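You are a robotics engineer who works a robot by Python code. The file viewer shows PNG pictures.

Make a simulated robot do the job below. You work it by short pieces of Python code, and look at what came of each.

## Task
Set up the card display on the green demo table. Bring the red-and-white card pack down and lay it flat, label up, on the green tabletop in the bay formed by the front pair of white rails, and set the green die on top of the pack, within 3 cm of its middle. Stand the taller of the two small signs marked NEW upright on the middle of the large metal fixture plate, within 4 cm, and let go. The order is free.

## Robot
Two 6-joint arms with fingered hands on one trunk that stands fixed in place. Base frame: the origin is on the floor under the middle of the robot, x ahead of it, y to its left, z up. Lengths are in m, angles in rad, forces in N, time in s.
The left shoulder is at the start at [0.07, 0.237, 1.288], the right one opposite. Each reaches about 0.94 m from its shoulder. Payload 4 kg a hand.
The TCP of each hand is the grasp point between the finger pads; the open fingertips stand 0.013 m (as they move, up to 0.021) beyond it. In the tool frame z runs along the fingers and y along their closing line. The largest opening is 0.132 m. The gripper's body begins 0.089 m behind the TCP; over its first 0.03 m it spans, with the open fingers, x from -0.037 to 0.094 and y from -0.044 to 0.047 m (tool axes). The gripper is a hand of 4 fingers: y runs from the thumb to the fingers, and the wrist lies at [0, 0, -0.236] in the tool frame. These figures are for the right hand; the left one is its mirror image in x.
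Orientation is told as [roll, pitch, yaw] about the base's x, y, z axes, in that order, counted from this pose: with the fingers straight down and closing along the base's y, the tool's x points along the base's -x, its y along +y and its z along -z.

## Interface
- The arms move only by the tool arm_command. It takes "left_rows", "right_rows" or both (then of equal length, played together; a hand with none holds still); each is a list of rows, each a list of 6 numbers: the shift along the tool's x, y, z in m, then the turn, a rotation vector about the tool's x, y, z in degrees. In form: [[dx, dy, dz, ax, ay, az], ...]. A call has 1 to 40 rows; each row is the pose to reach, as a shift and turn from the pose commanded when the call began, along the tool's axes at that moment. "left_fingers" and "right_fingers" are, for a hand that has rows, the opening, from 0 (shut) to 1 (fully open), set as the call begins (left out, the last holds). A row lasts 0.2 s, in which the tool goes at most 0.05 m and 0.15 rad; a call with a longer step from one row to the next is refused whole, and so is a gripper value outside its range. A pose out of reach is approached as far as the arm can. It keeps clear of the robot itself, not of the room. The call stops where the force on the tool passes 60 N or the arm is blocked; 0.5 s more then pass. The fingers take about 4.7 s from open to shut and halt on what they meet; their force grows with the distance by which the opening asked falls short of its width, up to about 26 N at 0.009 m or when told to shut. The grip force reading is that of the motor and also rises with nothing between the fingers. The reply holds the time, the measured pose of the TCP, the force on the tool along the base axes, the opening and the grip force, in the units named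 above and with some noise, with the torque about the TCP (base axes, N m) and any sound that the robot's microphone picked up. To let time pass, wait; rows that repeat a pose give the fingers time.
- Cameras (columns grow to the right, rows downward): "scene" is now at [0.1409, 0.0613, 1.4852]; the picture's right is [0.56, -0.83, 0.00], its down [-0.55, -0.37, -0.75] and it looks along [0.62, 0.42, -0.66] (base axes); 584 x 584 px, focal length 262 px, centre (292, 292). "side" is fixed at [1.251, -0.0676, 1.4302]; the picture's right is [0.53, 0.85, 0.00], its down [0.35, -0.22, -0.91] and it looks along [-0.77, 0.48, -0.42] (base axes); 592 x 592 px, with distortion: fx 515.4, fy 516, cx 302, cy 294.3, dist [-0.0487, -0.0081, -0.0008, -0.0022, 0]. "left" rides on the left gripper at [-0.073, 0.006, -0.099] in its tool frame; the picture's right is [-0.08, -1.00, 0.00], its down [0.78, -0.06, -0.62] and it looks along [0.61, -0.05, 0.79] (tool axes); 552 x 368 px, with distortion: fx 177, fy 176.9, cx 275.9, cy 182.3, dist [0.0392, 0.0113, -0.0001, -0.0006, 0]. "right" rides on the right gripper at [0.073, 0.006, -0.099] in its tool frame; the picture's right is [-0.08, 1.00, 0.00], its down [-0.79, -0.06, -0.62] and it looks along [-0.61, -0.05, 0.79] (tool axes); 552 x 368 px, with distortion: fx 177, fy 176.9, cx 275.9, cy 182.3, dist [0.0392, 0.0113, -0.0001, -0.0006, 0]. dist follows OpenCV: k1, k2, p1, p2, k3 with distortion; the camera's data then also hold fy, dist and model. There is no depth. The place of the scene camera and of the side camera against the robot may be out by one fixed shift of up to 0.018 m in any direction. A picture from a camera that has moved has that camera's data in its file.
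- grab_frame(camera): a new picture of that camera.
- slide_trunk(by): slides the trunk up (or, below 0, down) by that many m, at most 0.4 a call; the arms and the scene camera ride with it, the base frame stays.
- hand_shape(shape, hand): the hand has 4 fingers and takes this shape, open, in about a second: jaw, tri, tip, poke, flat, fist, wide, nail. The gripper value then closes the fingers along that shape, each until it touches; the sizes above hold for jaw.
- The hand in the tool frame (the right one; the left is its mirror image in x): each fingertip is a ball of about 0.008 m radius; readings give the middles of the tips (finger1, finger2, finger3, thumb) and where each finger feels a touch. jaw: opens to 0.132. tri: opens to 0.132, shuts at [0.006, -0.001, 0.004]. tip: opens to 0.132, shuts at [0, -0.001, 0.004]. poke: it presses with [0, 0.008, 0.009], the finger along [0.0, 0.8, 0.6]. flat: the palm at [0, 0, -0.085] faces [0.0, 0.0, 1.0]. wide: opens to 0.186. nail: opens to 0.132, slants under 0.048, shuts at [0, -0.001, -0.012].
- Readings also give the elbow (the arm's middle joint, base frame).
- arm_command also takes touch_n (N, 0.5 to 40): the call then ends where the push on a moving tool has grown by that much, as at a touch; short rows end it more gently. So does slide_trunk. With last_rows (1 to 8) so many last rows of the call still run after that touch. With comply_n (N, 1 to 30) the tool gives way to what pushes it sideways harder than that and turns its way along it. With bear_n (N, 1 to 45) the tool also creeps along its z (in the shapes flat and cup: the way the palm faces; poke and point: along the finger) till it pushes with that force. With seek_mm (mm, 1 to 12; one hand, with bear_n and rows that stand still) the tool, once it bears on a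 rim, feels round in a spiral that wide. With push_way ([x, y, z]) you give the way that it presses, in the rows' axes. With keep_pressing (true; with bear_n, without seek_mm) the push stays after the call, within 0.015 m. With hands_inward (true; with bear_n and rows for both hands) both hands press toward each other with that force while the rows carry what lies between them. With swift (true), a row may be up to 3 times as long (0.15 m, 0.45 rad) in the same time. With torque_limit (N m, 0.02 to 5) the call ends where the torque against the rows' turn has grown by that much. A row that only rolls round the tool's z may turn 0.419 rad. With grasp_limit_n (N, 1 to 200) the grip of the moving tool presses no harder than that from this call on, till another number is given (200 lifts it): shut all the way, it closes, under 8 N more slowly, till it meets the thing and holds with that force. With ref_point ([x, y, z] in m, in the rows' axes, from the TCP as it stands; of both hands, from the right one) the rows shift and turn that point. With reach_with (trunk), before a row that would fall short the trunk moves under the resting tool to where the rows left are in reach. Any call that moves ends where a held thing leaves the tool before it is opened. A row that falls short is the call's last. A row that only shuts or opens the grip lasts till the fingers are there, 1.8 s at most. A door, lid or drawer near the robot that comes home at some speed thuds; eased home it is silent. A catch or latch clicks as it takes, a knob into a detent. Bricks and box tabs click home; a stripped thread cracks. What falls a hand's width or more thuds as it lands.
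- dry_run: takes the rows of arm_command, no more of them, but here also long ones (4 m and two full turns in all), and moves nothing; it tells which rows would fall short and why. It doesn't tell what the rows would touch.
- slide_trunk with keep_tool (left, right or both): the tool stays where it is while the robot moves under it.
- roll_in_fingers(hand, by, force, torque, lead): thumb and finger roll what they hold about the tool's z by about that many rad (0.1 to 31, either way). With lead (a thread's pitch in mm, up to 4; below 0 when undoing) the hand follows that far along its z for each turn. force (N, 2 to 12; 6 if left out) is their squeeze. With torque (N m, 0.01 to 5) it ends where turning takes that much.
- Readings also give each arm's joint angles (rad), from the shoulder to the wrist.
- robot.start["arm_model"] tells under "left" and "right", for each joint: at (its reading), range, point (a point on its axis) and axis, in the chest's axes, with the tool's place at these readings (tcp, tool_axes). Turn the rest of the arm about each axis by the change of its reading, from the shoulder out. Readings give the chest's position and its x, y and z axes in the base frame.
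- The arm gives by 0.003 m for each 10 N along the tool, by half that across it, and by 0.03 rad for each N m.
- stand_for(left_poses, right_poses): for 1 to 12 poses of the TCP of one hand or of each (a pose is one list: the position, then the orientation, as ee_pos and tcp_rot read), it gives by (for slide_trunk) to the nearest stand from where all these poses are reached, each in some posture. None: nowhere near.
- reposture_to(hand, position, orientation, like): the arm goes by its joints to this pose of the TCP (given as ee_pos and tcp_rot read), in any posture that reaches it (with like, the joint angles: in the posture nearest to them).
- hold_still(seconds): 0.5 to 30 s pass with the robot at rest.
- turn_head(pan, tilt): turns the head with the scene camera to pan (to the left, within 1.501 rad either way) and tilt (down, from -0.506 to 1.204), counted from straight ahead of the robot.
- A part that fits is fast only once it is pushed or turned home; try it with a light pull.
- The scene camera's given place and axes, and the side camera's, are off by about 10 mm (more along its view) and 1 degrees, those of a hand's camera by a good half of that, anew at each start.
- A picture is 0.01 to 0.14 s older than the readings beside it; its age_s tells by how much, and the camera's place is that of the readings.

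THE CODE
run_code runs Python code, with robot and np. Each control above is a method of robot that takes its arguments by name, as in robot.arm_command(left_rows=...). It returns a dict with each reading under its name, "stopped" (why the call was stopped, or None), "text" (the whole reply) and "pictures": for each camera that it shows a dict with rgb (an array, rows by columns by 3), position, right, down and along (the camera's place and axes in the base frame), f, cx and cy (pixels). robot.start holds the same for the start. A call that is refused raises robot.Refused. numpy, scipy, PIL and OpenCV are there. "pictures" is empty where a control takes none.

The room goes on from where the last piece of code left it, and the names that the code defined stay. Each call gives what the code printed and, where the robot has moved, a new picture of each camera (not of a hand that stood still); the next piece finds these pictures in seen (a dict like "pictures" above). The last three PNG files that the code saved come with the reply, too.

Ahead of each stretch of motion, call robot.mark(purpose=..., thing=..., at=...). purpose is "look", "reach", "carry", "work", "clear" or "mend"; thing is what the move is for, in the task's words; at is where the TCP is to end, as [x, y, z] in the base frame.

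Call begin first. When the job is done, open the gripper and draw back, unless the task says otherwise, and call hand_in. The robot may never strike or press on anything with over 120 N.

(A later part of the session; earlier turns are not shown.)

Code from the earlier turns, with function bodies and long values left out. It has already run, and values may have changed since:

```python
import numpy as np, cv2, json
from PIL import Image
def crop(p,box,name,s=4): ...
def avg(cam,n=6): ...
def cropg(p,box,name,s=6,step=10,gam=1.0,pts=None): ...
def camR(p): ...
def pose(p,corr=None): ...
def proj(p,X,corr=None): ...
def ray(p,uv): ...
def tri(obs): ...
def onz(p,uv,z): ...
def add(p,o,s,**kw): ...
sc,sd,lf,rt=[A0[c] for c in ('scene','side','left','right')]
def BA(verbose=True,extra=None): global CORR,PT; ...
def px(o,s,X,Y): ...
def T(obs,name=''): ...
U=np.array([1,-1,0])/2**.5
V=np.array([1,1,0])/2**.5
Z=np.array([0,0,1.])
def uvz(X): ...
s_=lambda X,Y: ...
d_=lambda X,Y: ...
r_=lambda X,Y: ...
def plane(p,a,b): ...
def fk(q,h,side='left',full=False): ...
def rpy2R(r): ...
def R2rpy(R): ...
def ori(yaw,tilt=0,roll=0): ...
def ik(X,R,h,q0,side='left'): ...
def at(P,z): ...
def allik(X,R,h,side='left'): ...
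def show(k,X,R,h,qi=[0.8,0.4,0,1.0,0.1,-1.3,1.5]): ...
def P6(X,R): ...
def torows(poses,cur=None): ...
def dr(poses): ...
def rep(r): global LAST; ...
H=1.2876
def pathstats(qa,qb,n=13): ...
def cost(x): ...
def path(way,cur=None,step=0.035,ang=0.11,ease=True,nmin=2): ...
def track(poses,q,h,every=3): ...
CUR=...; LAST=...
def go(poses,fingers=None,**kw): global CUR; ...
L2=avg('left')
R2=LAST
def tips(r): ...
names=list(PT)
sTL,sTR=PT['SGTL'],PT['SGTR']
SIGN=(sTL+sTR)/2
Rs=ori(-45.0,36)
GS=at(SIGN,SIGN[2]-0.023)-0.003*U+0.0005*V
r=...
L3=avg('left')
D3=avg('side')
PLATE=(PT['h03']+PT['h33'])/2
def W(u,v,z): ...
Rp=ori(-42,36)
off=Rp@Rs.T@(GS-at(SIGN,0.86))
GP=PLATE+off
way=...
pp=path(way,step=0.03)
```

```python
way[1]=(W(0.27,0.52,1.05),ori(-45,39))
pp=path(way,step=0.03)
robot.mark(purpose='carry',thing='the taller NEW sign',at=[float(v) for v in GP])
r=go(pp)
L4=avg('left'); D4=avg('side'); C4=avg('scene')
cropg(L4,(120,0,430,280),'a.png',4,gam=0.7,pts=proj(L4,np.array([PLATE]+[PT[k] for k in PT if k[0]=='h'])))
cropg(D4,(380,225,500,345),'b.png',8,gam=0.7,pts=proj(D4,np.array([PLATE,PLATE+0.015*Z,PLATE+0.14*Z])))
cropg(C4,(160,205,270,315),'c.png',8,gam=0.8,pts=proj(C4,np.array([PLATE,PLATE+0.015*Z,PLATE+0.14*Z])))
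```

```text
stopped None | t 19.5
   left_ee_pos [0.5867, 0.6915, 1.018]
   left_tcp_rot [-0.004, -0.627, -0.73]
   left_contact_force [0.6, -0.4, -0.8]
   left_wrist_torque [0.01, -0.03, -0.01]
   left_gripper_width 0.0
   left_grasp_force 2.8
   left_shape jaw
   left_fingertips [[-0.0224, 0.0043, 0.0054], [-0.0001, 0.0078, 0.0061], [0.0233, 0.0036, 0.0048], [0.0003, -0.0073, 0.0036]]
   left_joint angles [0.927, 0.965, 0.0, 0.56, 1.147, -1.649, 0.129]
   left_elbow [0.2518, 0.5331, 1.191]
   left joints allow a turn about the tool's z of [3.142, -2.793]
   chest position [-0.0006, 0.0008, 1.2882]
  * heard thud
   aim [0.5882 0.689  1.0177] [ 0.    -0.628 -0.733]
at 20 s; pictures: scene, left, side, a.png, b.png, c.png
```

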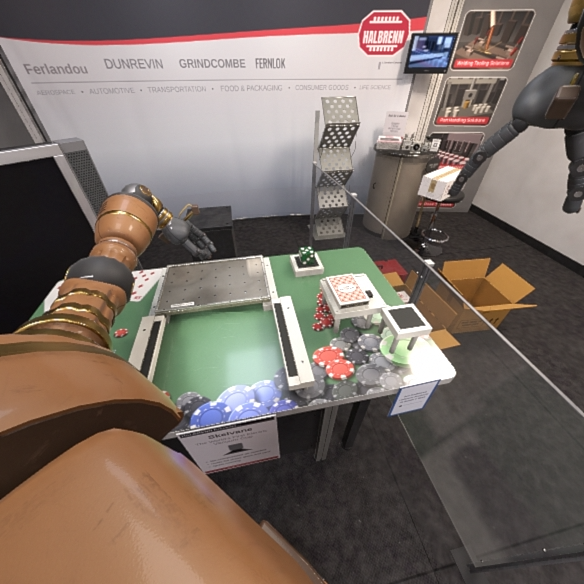

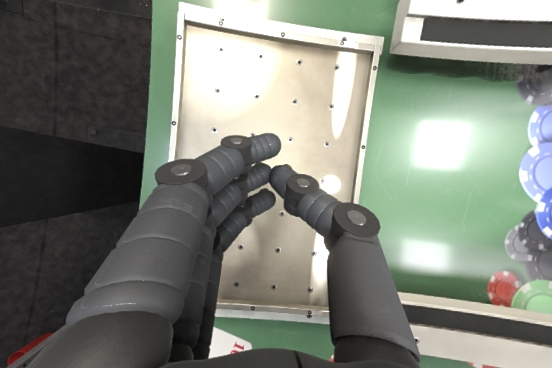

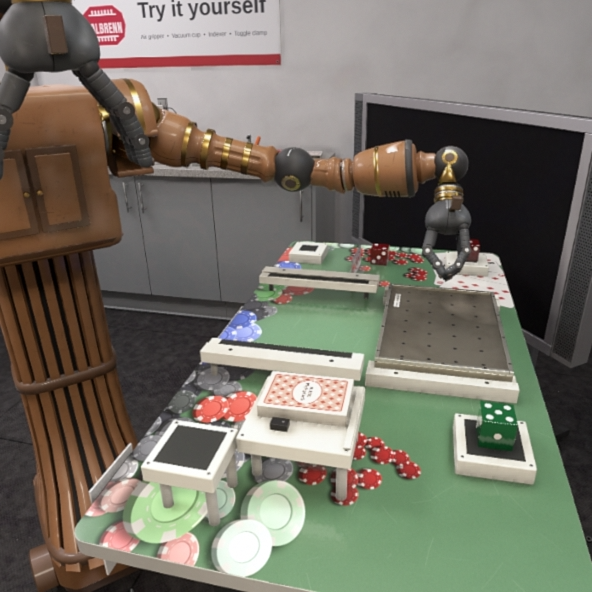

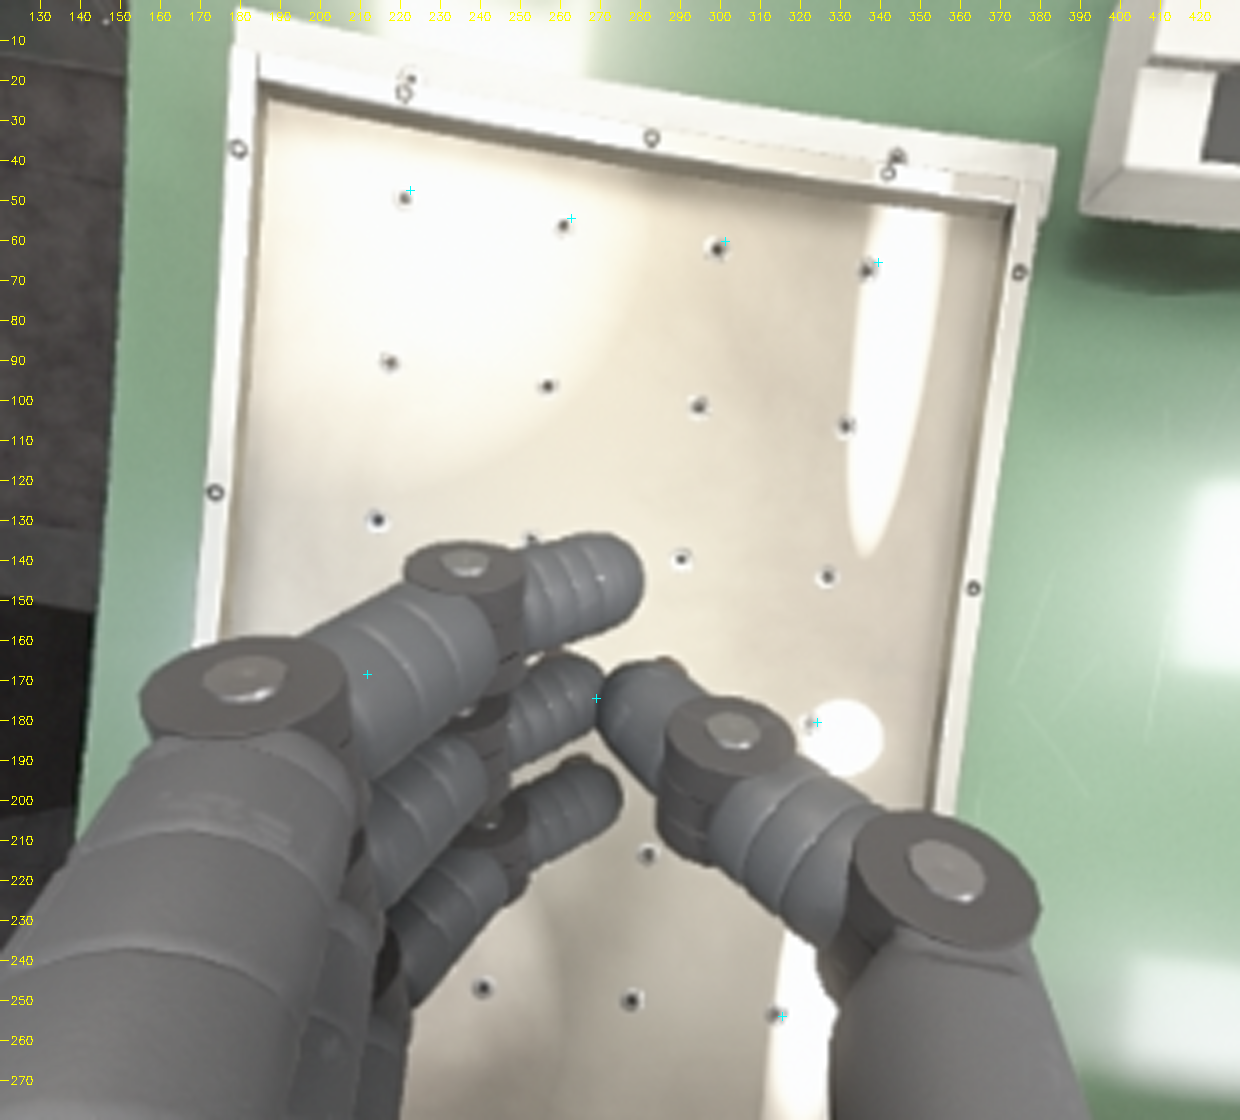

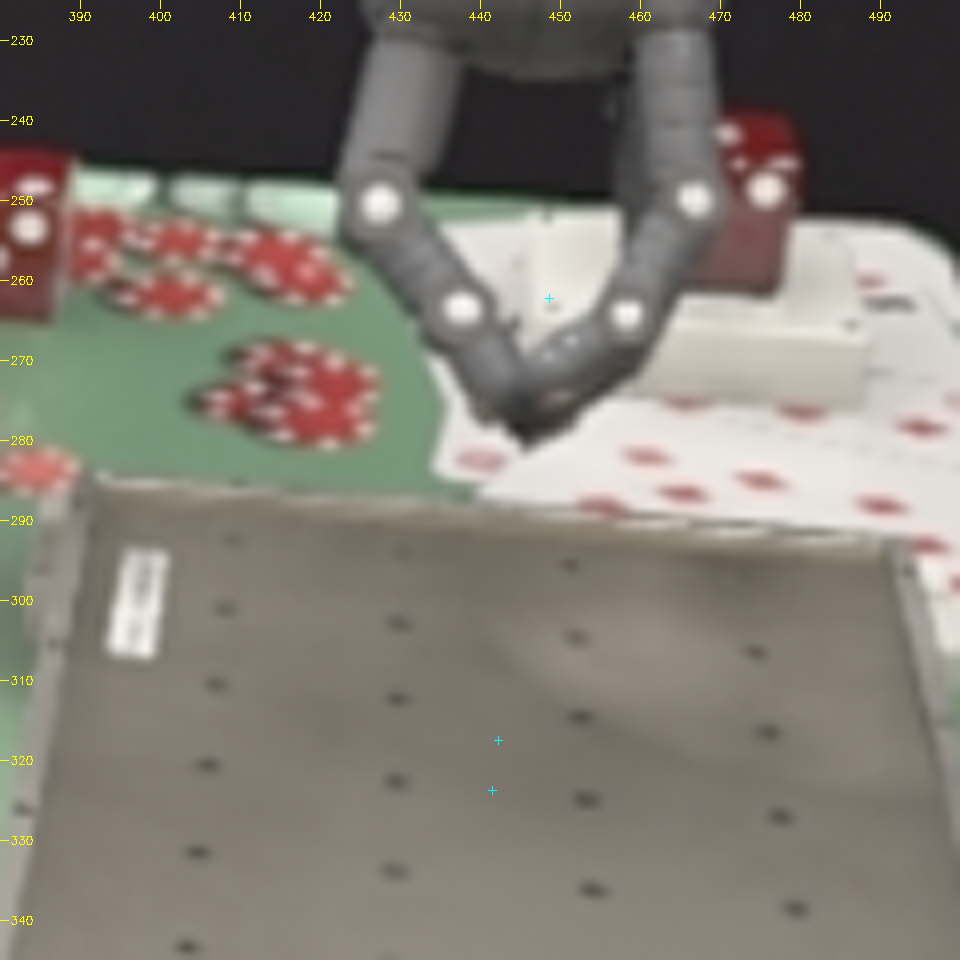

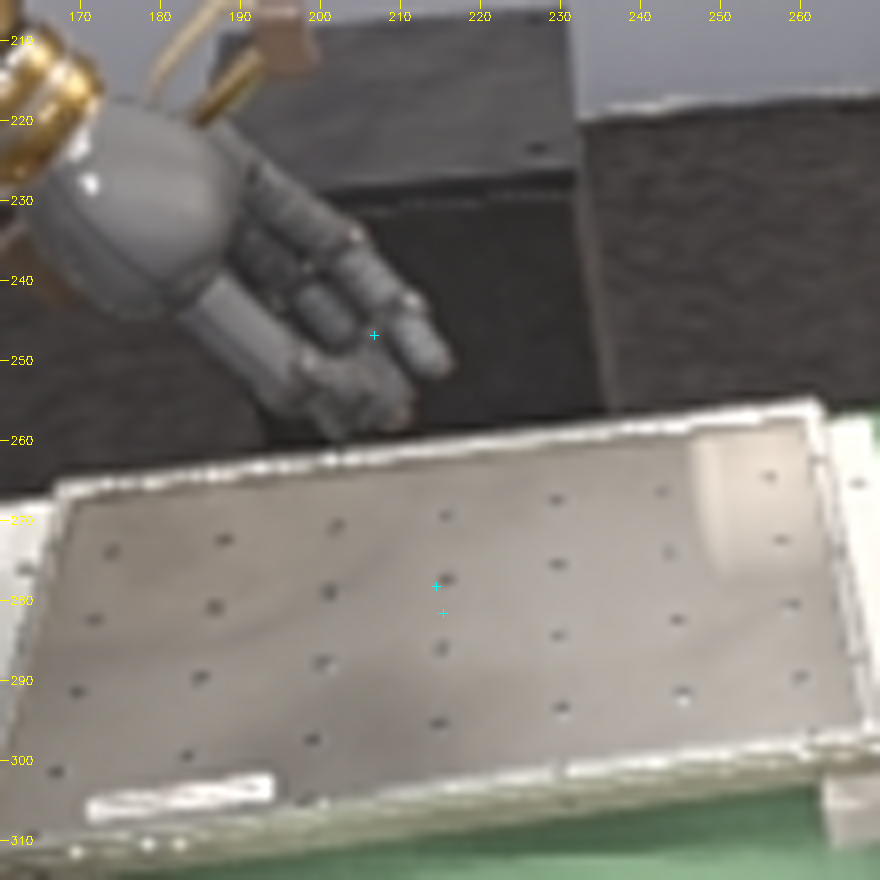

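```python
print(LAST['text'])
R4=avg('right')
def diff(a,b):
    a=cv2.GaussianBlur(a['rgb'].astype(np.float32),(0,0),0.8);b=cv2.GaussianBlur(b['rgb'].astype(np.float32),(0,0),0.8)
    g=np.median(b/(a+1),axis=(0,1))
    return (np.abs(a*g-b)*5).clip(0,255).astype(np.uint8)
Image.fromarray(np.hstack([diff(sc,C4),diff(sd,D4)[:584]])).save('a.png')
cropg(np.vstack([R4['rgb'],diff(rt,R4)]),(0,0,552,736),'b.png',2,step=50,gam=0.7)
cropg(C4,(150,340,480,584),'c.png',4,step=20,gam=0.6)
```

```text
clock: 19.5
left_ee_pos: [0.5867, 0.6915, 1.018]
left_tcp_rot: [-0.004, -0.627, -0.73]
left_contact_force: [0.6, -0.4, -0.8]
left_wrist_torque: [0.01, -0.03, -0.01]
left_gripper_width: 0.0
left_grasp_force: 2.8
left_shape: jaw
left_fingertips: [[-0.0224, 0.0043, 0.0054], [-0.0001, 0.0078, 0.0061], [0.0233, 0.0036, 0.0048], [0.0003, -0.0073, 0.0036]]
left_joint angles: [0.927, 0.965, 0.0, 0.56, 1.147, -1.649, 0.129]
left_elbow: [0.2518, 0.5331, 1.191]
right_ee_pos: [0.666, 0.0109, 1.3272]
right_tcp_rot: [0.0, 0.0, 0.003]
right_contact_force: [1.0, -0.4, -0.6]
right_wrist_torque: [0.02, -0.01, 0.03]
right_gripper_width: 0.132
right_grasp_force: 0.0
right_shape: jaw
right_fingertips: [[0.0229, 0.0741, 0.006], [0.0, 0.0746, 0.0048], [-0.0222, 0.0743, 0.0044], [-0.0006, -0.0755, 0.0038]]
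right_joint angles: [1.979, -0.361, 0.0, 0.047, 0.155, -1.998, -1.173]
right_elbow: [0.3645, -0.1128, 1.4488]
left joints allow a turn about the tool's z of: [3.142, -2.793]
trunk travel left (down, up): [-0.77, 0.17]
chest position: [-0.0006, 0.0008, 1.2882]
chest axes: [[1.0, 0.0002, 0.0001], [-0.0002, 1.0, -0.0003], [-0.0001, 0.0003, 1.0]]
head pan, tilt: [0.593, 0.717]
heard: thud
at 20 s; pictures: a.png, b.png, c.png
```

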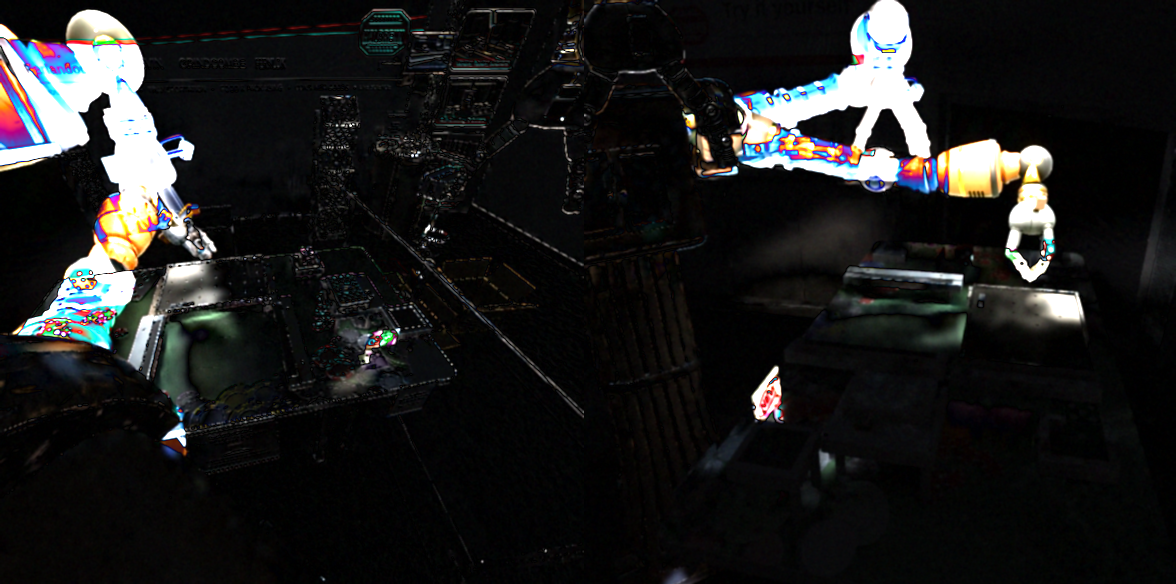

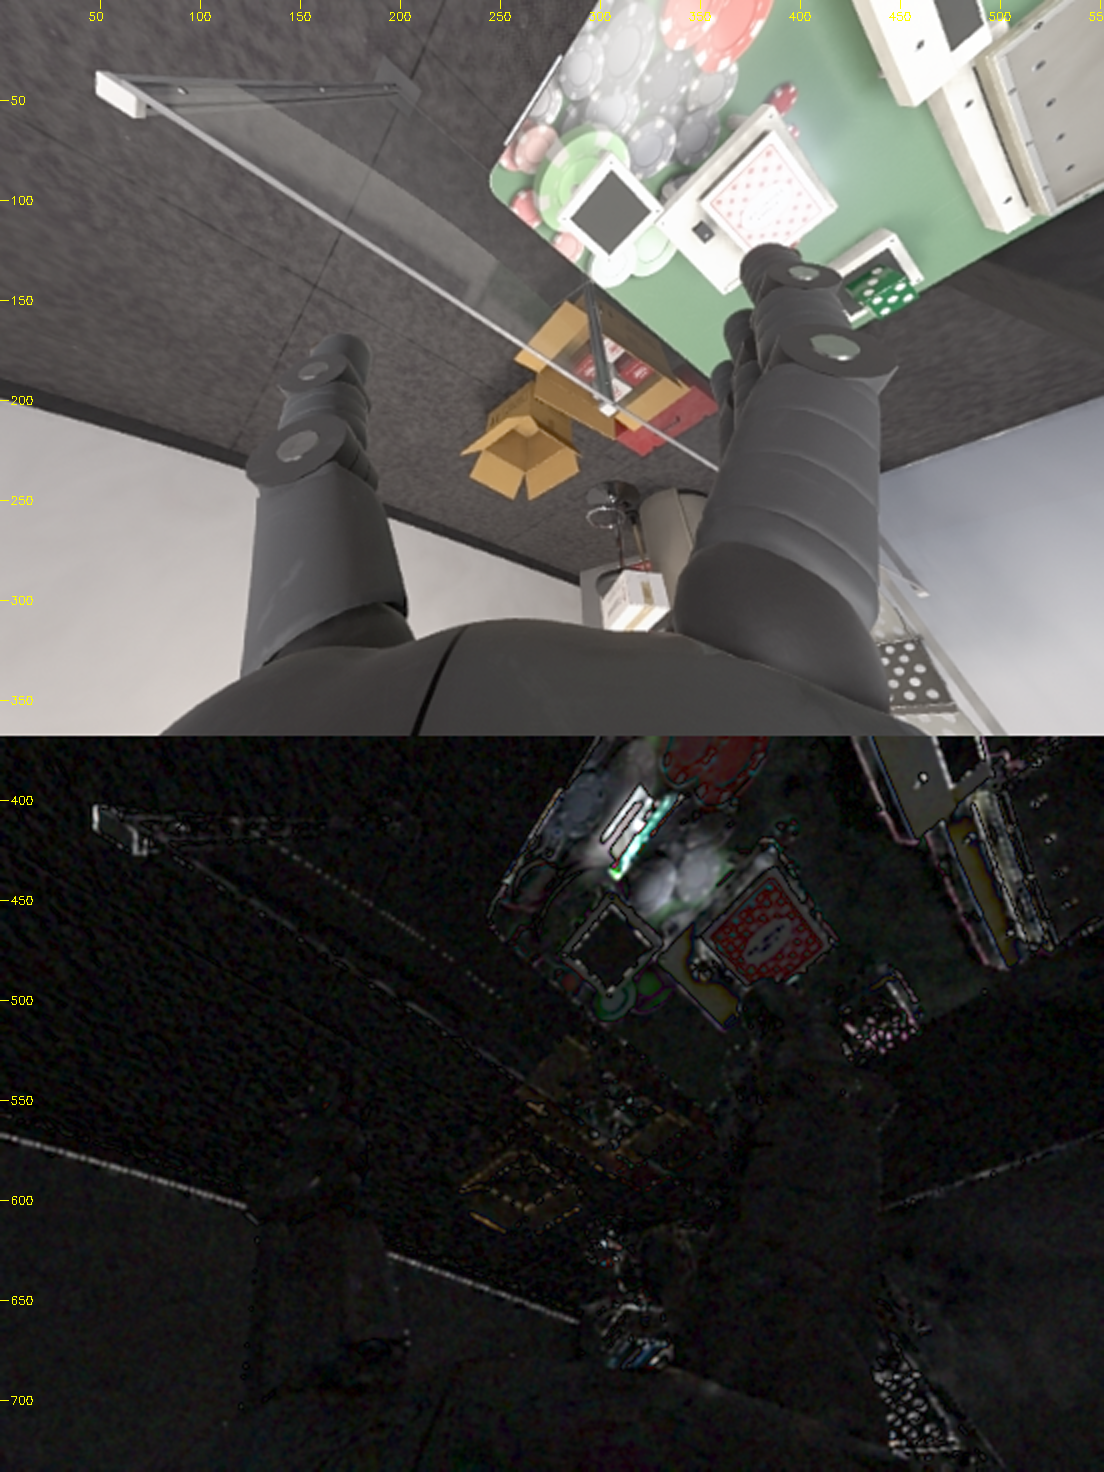

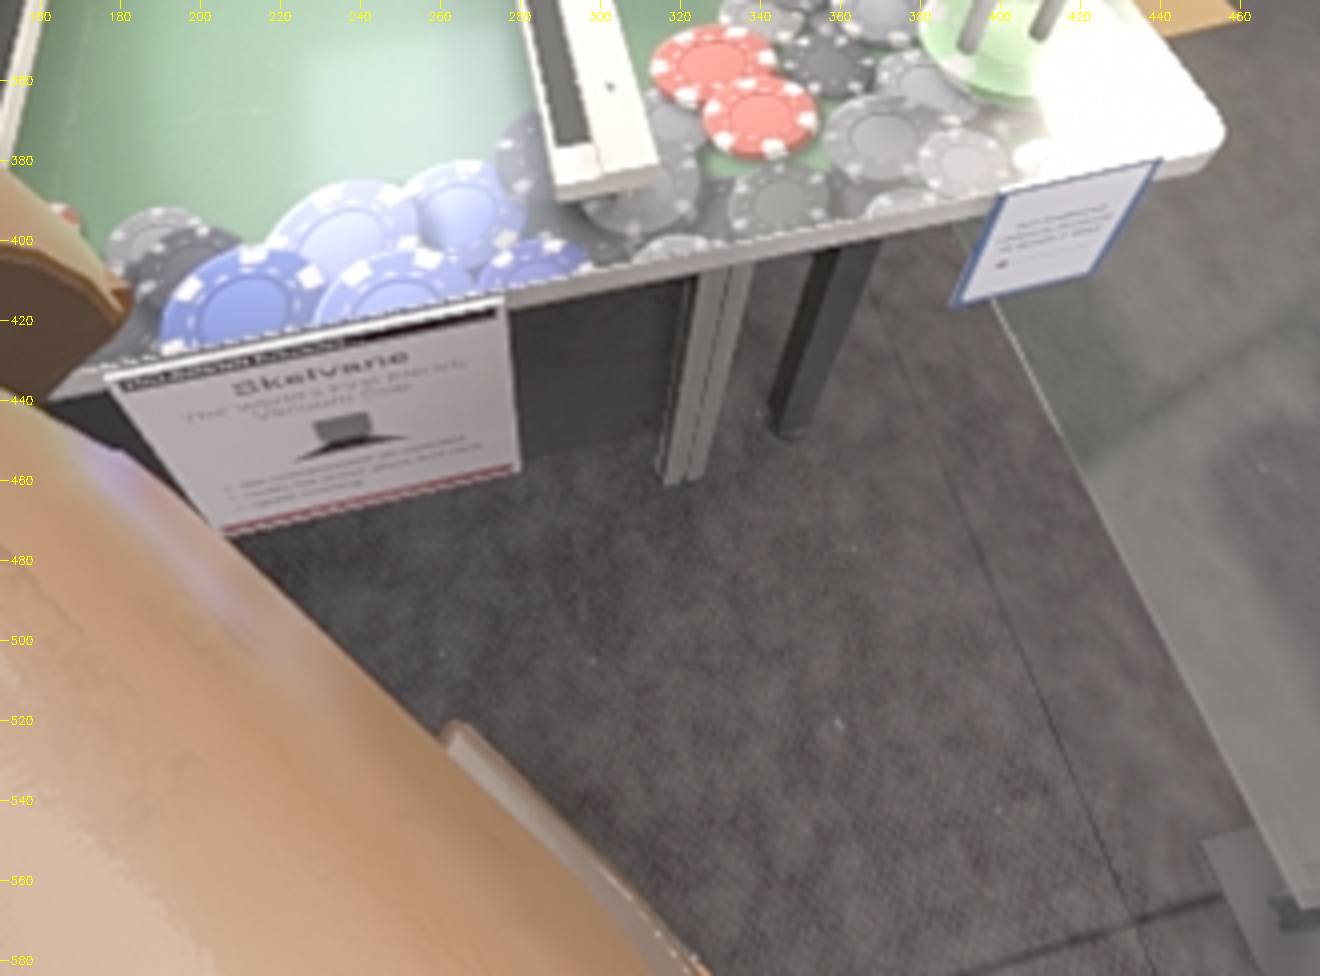

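```python
a=cropg(sd,(10,480,170,592),'a.png',7,gam=0.5)
b=cropg(D4,(10,480,170,592),'b.png',7,gam=0.5)
for z in (0,0.1,0.2,0.3): print(onz(D4,(92,582),z))
```

```text
[ 0.05394274 -0.0843015   0.        ]
[ 0.13885281 -0.08334458  0.1       ]
[ 0.22376289 -0.08238766  0.2       ]
[ 0.30867296 -0.08143075  0.3       ]
at 20 s; pictures: a.png, b.png
```

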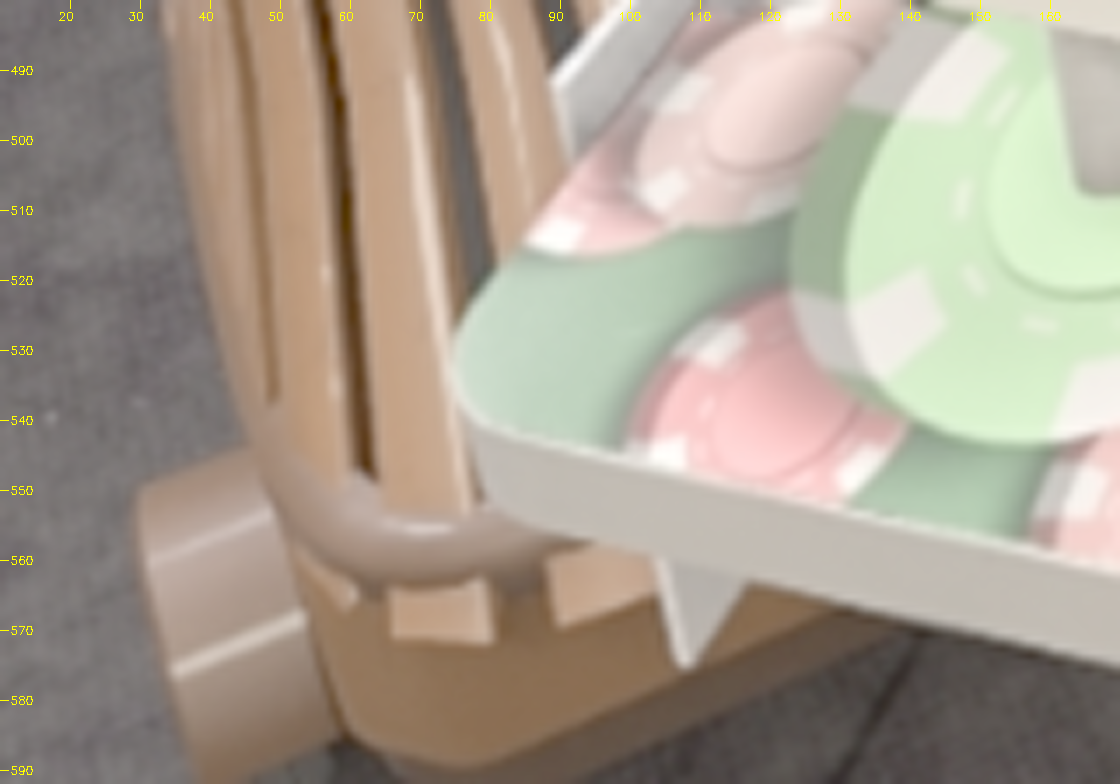

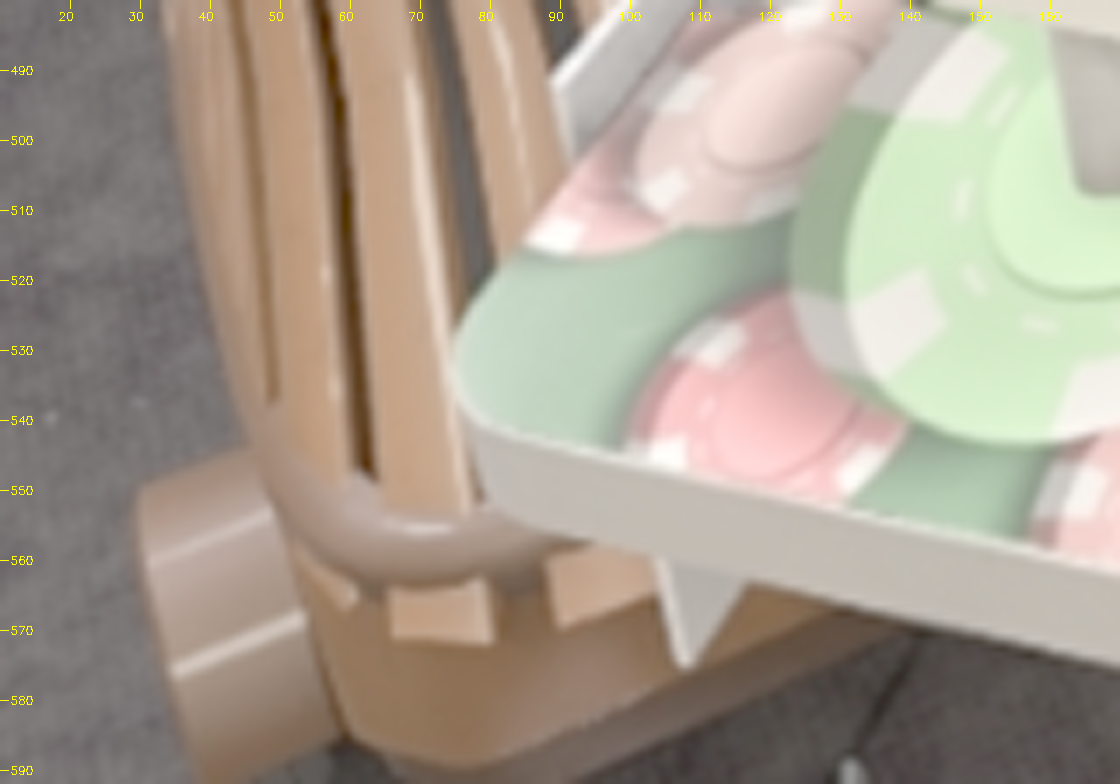

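```python
print(onz(D4,(132,590),0),onz(D4,(132,590),0.04))
robot.mark(purpose='look',thing='the fallen taller NEW sign',at=[float(v) for v in CUR[0]])
r=robot.turn_head(pan=0.0,tilt=1.2)
C5=avg('scene'); print({k:v for k,v in C5.items() if k!='rgb'})
print(proj(C5,np.array([[.2,-.03,0]])))
cropg(C5,(150,250,450,500),'a.png',4,step=20,gam=0.6)
```

```text
[0.14256519 0.01288307 0.        ] [0.17402716 0.01052205 0.04      ]
{'position': array([1.1870e-01, 3.0000e-04, 1.4424e+00]), 'right': array([ 4.e-04, -1.e+00,  2.e-04]), 'down': array([-9.317e-01, -4.000e-04, -3.632e-01]), 'along': array([ 3.632e-01, -1.000e-04, -9.317e-01]), 'f': 261.9, 'cx': 292.0, 'cy': 292.0, 'age_s': 0.049, 'name': 'scene'}
[[297.9365798  378.02415681]]
at 21 s; pictures: scene, side, a.png
```

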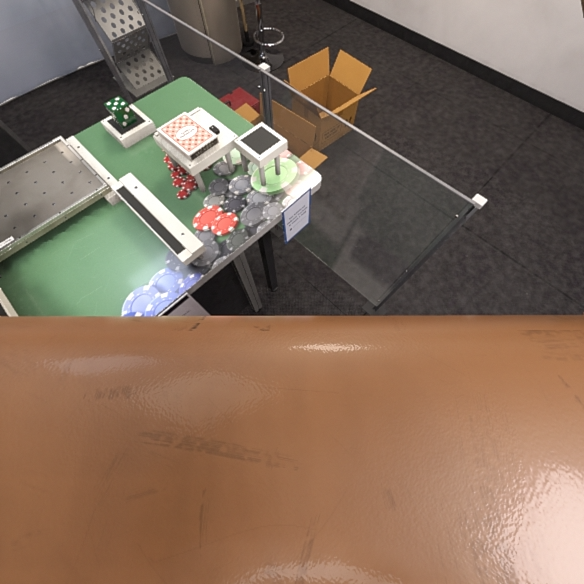

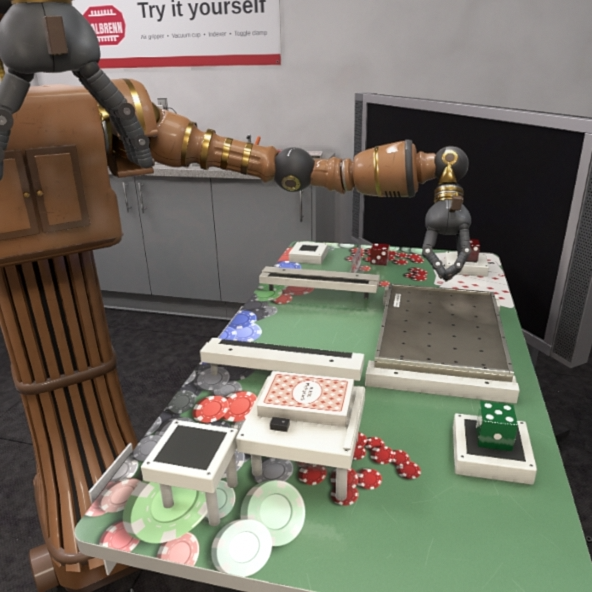

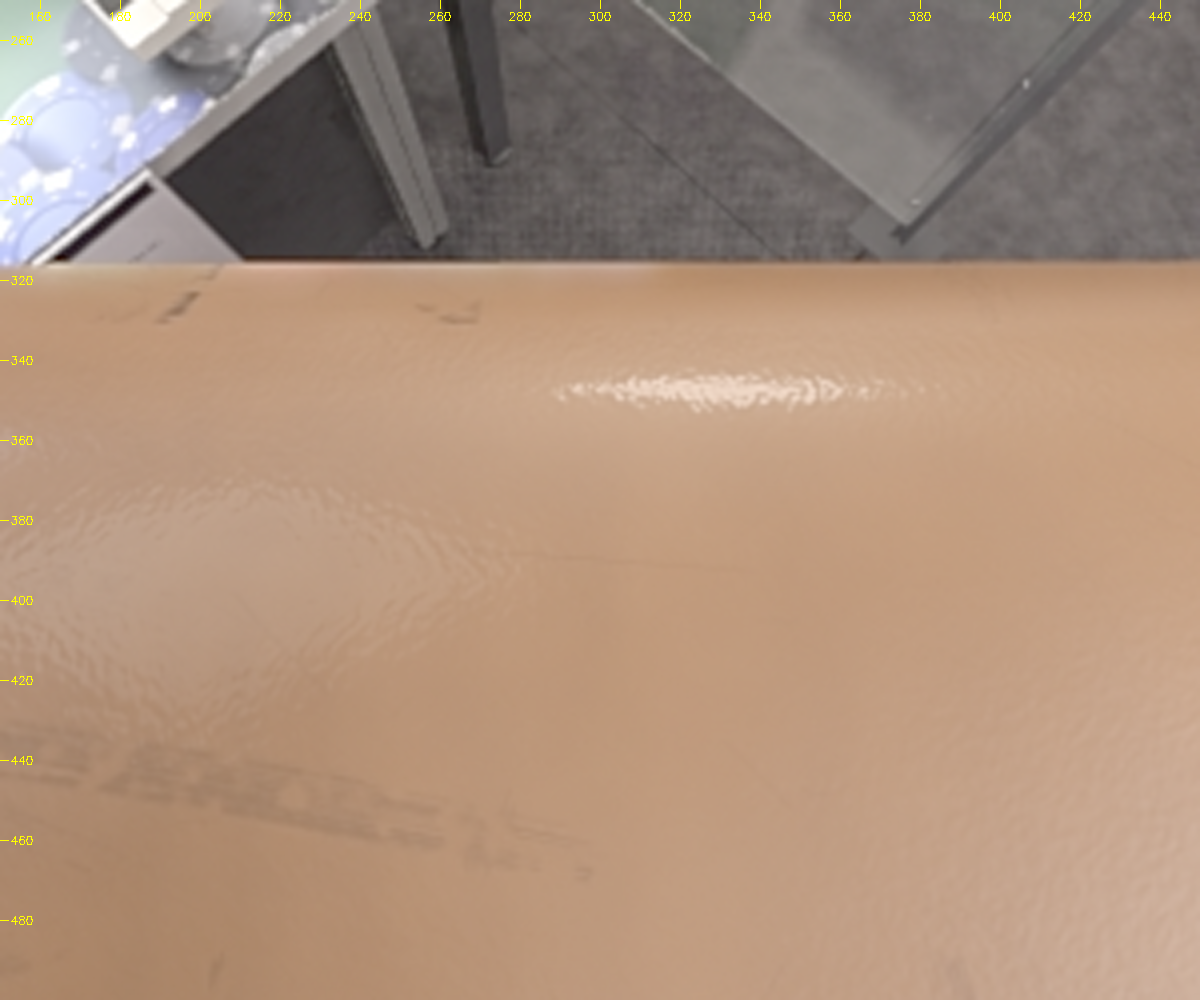

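```python
add(L4,(120,0),4,h36=(404,199),h26=(563,226),h16=(717,249),h06=(867,271),h03=(811,724),h01=(776,1015))
add(L3,(200,60),5,cNL=(262,162))
BA(False)
PACK=np.mean([PT[k] for k in ('pNL','pNR','pFR','pFL')],0); PLATE=(PT['h03']+PT['h33'])/2; DIE=PT['die']
for k in ('pNL','pNR','pFR','pFL','sNL','sNR','sFR','die','chip','rRn','rLn','rRf','rLf'): print(k,uvz(PT[k]))
print(uvz(PACK),uvz(PLATE))
for q in [(354,288),(476,305),(474,371),(353,355)]: print('block',uvz(onz(L2,px((0,0),4,*q),0.9655)))
Rk=ori(46.3,0)
GK=at(PACK,0.975)+0.004*V
pp=path([(np.array([.63,.58,1.045]),ori(-20,26)),(np.array([.70,.37,1.05]),ori(25,12)),(at(GK,1.025),ori(46.3,2))],step=0.028,ang=0.1)
track(pp,np.array(LAST['left_joint angles']),H,2); print(dr(pp+[(GK,Rk)]))
```

```text
scene [ 1.7  3.6 11.8] [ 0.19 -0.06  0.04]
side [ 4.4 13.  -6.1] [-0.1  -0.44  0.47]
left [ 4.  -0.7  3.7] [0.5  0.22 0.15]
right [ 2.8  0.3 -2.9] [-0.35 -0.23 -0.11]
pNL [0.2902 0.6376 0.9738]
pNR [0.378  0.6401 0.9731]
pFR [0.3745 0.7691 0.9737]
pFL [0.2855 0.7652 0.9736]
sNL [0.2806 0.6325 0.9546]
sNR [0.4216 0.6326 0.9544]
sFR [0.4207 0.7758 0.9548]
die [0.2784 0.983  0.941 ]
chip [-0.3536  0.7622  0.8581]
rRn [0.1556 0.5134 0.9189]
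rLn [-0.2532  0.5091  0.9182]
rRf [0.1545 0.7078 0.9192]
rLf [-0.2533  0.6993  0.9186]
[0.3321 0.703  0.9735] [-0.0689  0.9067  0.9   ]
block [0.402  0.6895 0.9655]
block [0.402  0.6651 0.9655]
block [0.3868 0.6655 0.9655]
block [0.387  0.6898 0.9655]
    0 [0.592 0.68  1.021] [ 0.85  0.97  0.    0.68  1.2  -1.63  0.23] 0.0 el [0.24 0.53 1.18] wr [0.49 0.77 1.21]
    2 [0.608 0.638 1.034] [ 0.68  0.98  0.    1.02  1.22 -1.58  0.62] 0.0 el [0.22 0.53 1.15] wr [0.5  0.7  1.24]
    4 [0.627 0.589 1.044] [ 0.65  0.91  0.    1.25  1.05 -1.62  0.98] 0.0 el [0.23 0.52 1.13] wr [0.53 0.63 1.26]
    6 [0.644 0.539 1.047] [ 0.68  0.79  0.    1.37  0.85 -1.72  1.26] 0.0 el [0.25 0.49 1.11] wr [0.55 0.56 1.26]
    8 [0.661 0.49  1.048] [ 0.74  0.63  0.    1.41  0.62 -1.84  1.48] 0.0 el [0.29 0.45 1.1 ] wr [0.58 0.5  1.27]
    10 [0.677 0.44  1.049] [ 0.81  0.46  0.    1.4   0.39 -1.94  1.65] 0.0 el [0.32 0.39 1.09] wr [0.61 0.43 1.28]
    12 [0.693 0.39  1.05 ] [ 0.88  0.3   0.    1.34  0.18 -2.    1.82] 0.0 el [0.35 0.34 1.09] wr [0.64 0.37 1.28]
    14 [0.71  0.341 1.047] [ 0.97  0.17  0.    1.19  0.04 -2.01  2.  ] 0.0046 el [0.38 0.3  1.11] wr [0.68 0.32 1.28]
    16 [0.726 0.291 1.034] [ 1.05  0.08  0.    1.01 -0.   -1.99  2.22] 0.0 el [0.4  0.26 1.14] wr [0.71 0.28 1.27]
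    18 [0.735 0.265 1.025] [ 1.1   0.04  0.    0.88 -0.01 -1.95  2.34] 0.0 el [0.4  0.25 1.15] wr [0.73 0.26 1.26]
n 19 err 0.0046 jump 0.22 margin 0.0
left hand would fall short: row 14, 15, 16 (row 14: joint 5 at its end (1 is at the shoulder); short by 0.018 m and 0.07 rad; another posture of the arm reaches the last pose; with reach_with the robot looks for a place from which the rows are in reach)
at 21 s; pictures: scene, side
```

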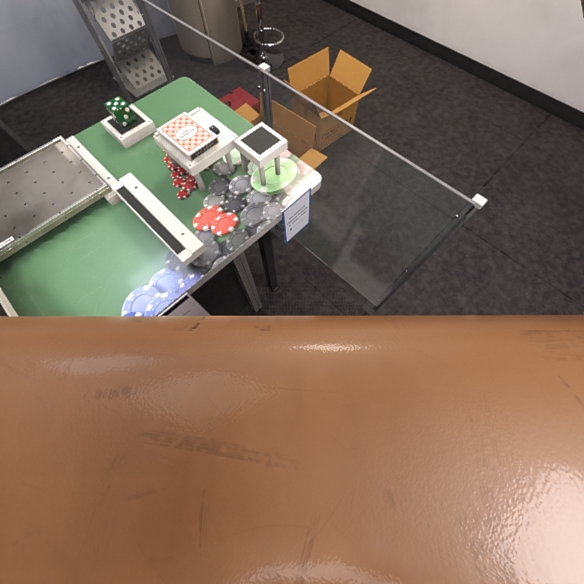

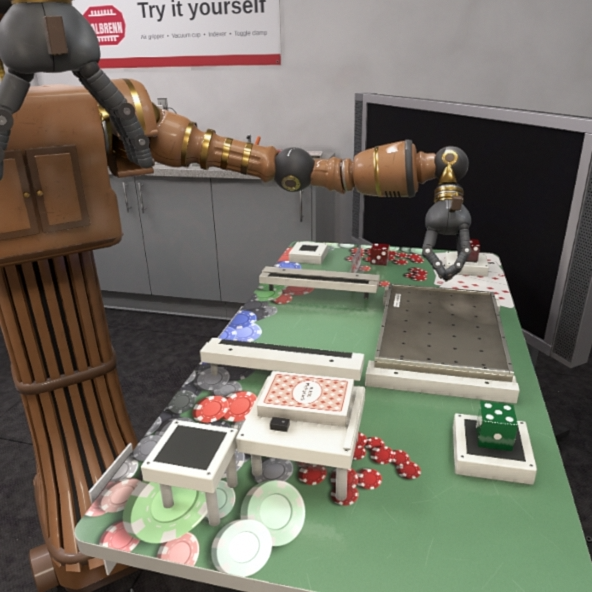

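```python
GK=at(PACK,0.9705)+0.005*V
pp=path([(np.array([.65,.58,1.035]),ori(-18,27)),(np.array([.72,.38,1.035]),ori(27,15)),(at(GK,1.018),ori(46.3,2))],step=0.026,ang=0.095)
track(pp,np.array(LAST['left_joint angles']),H,0); t=dr(pp+[(GK,Rk)]); print(t)
if t.startswith('every'):
    robot.mark(purpose='reach',thing='the red-and-white card pack',at=[float(v) for v in GK])
    r=go(pp,fingers=0.85,grasp_limit_n=200)
    L5=avg('left'); D5=avg('side')
    cropg(L5,(120,0,430,280),'a.png',4,gam=0.9,pts=proj(L5,np.vstack([[PT[k] for k in PT if k[0] in 'ps'],tips(r)])))
    cropg(D5,(230,300,390,460),'b.png',6,gam=0.8,pts=proj(D5,tips(r)))
```

```text
n 20 err 0.0 jump 0.2 margin 0.06
every row is in reach
stopped None | t 26.0
   left_ee_pos [0.7361, 0.2645, 1.0197]
   left_tcp_rot [0.003, -0.038, 0.803]
   left_contact_force [-0.2, -0.1, 0.4]
   left_wrist_torque [-0.01, 0.04, -0.02]
   left_gripper_width 0.1111
   left_grasp_force 0.1
   left_shape jaw
   left_fingertips [[-0.0231, 0.0641, 0.0055], [0.0003, 0.0641, 0.0053], [0.0228, 0.0641, 0.0058], [-0.0003, -0.0657, 0.0035]]
   left_joint angles [1.094, 0.037, 0.0, 0.874, -0.01, -1.944, 2.34]
   left_elbow [0.4031, 0.248, 1.1481]
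   left joints allow a turn about the tool's z of [5.236, -0.524]
   chest position [0.0014, 0.001, 1.2877]
   aim [0.7355 0.2658 1.018 ] [ 0.    -0.035  0.808]
at 26 s; pictures: scene, left, side, a.png, b.png
```

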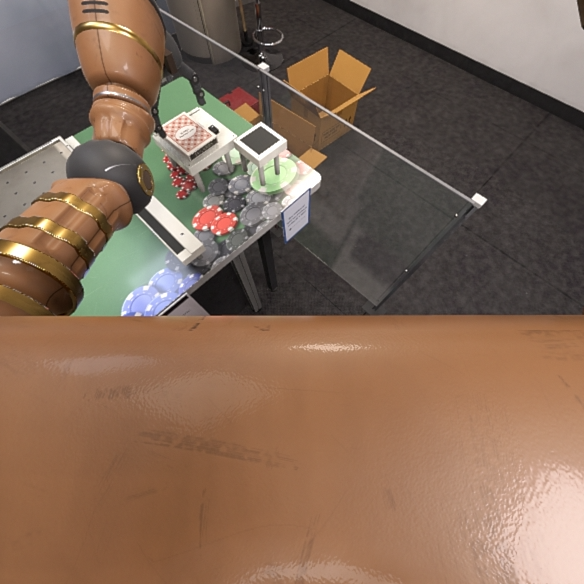

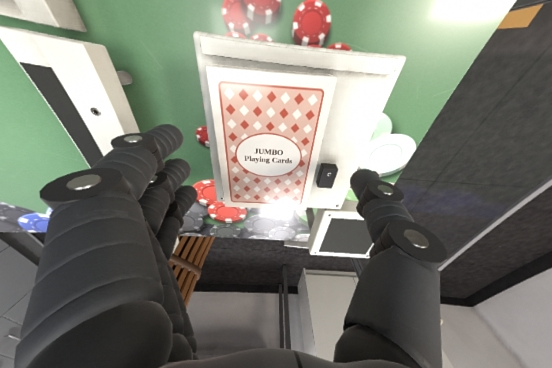

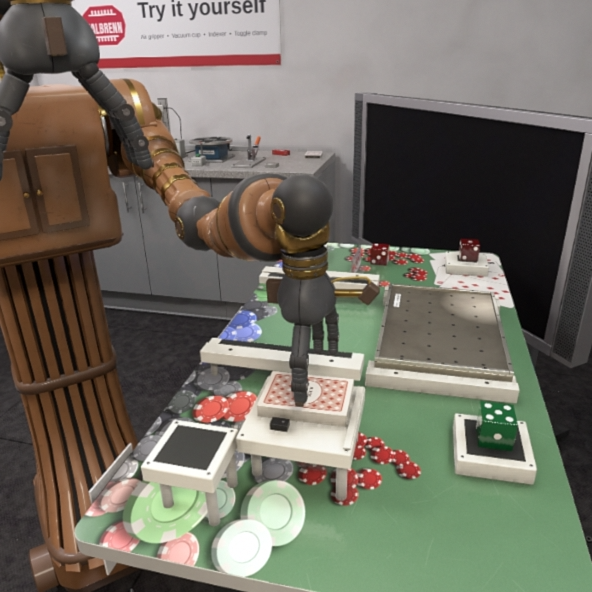

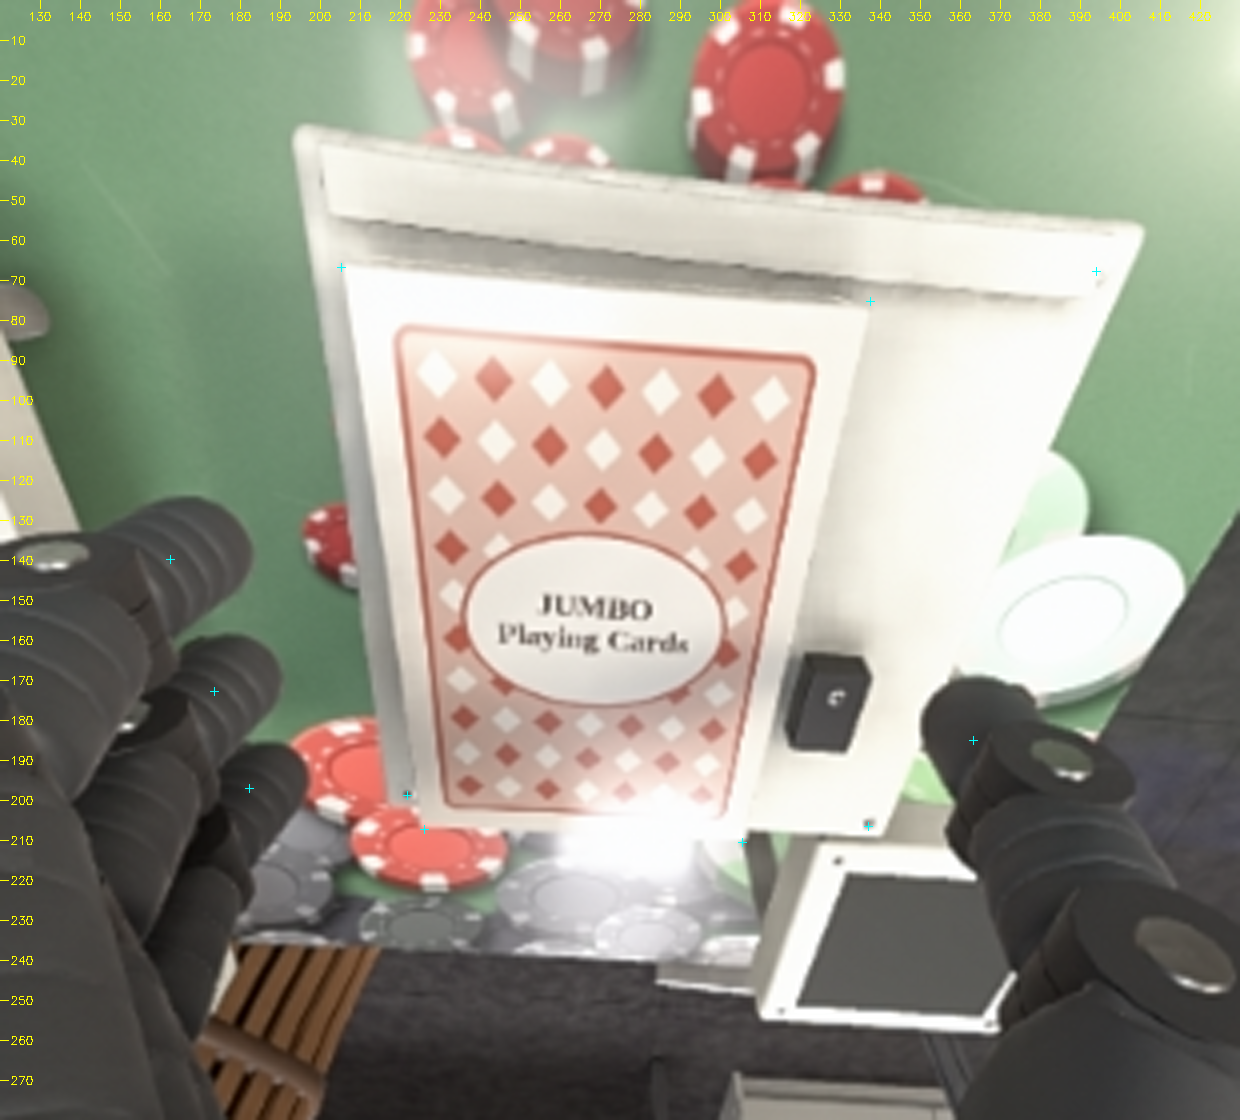

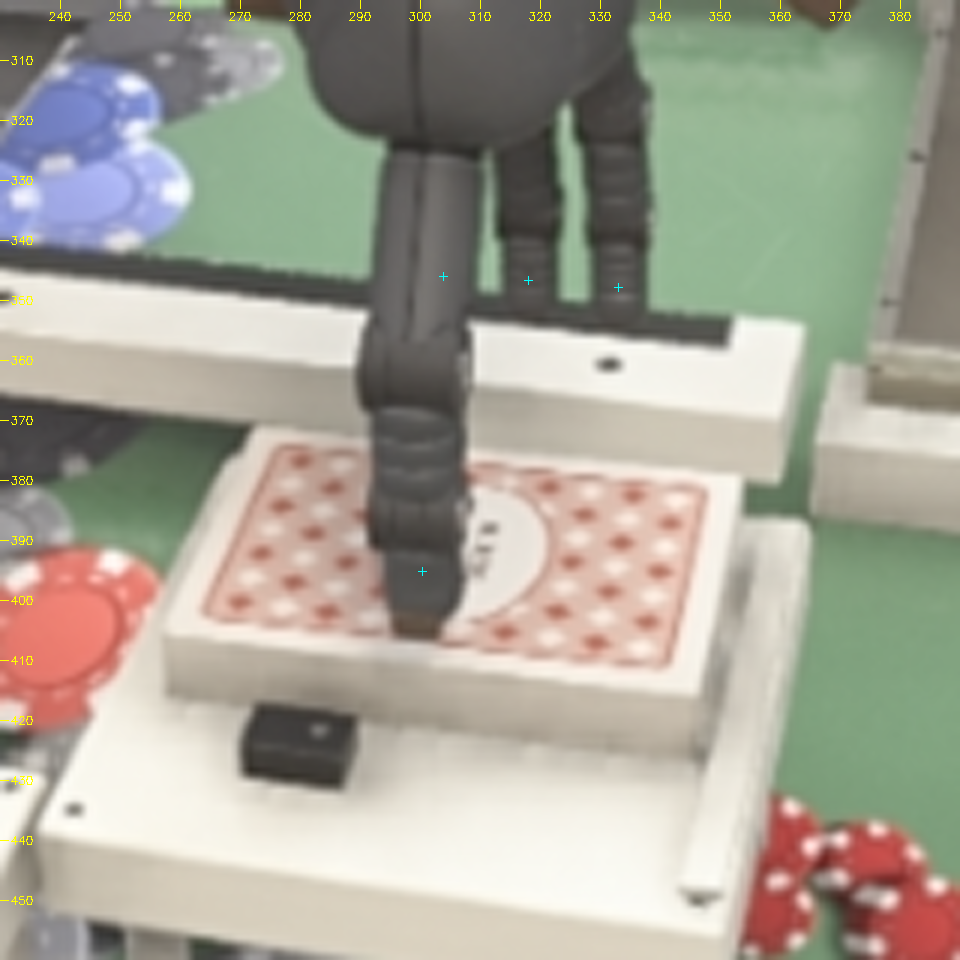

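```python
GK=at(PACK,0.9680)+0.005*V-0.001*U
r=go(path([(GK,Rk)],step=0.012),touch_n=3)
L6=avg('left'); D6=avg('side')
cropg(D6,(240,340,380,470),'b.png',7,gam=0.8,pts=proj(D6,tips(r)))
print(tips(r))
```

```text
stopped None | t 28.4
   left_ee_pos [0.7354, 0.2655, 0.9678]
   left_tcp_rot [-0.001, -0.002, 0.807]
   left_contact_force [0.0, 0.0, 0.5]
   left_wrist_torque [-0.03, 0.0, 0.02]
   left_gripper_width 0.1111
   left_grasp_force 0.0
   left_shape jaw
   left_fingertips [[-0.0231, 0.0641, 0.0055], [0.0003, 0.0641, 0.0053], [0.0228, 0.0641, 0.0058], [-0.0003, -0.0657, 0.0035]]
   left_touch [None, None, None, [0.0003, -0.0661, 0.0131]]
   left_joint angles [1.059, 0.045, 0.0, 0.792, 0.023, -1.848, 2.344]
   left_elbow [0.3955, 0.2524, 1.1378]
   left joints allow a turn about the tool's z of [5.236, -0.524]
   chest position [0.0019, 0.001, 1.2877]
   aim [0.7347 0.2665 0.968 ] [0.    0.    0.808]
[[0.70509519 0.32652328 0.96228211]
 [0.68890976 0.30962333 0.96243531]
 [0.67334831 0.29337389 0.96189031]
 [0.78306431 0.22027663 0.96436631]]
at 28 s; pictures: scene, left, side, b.png
```

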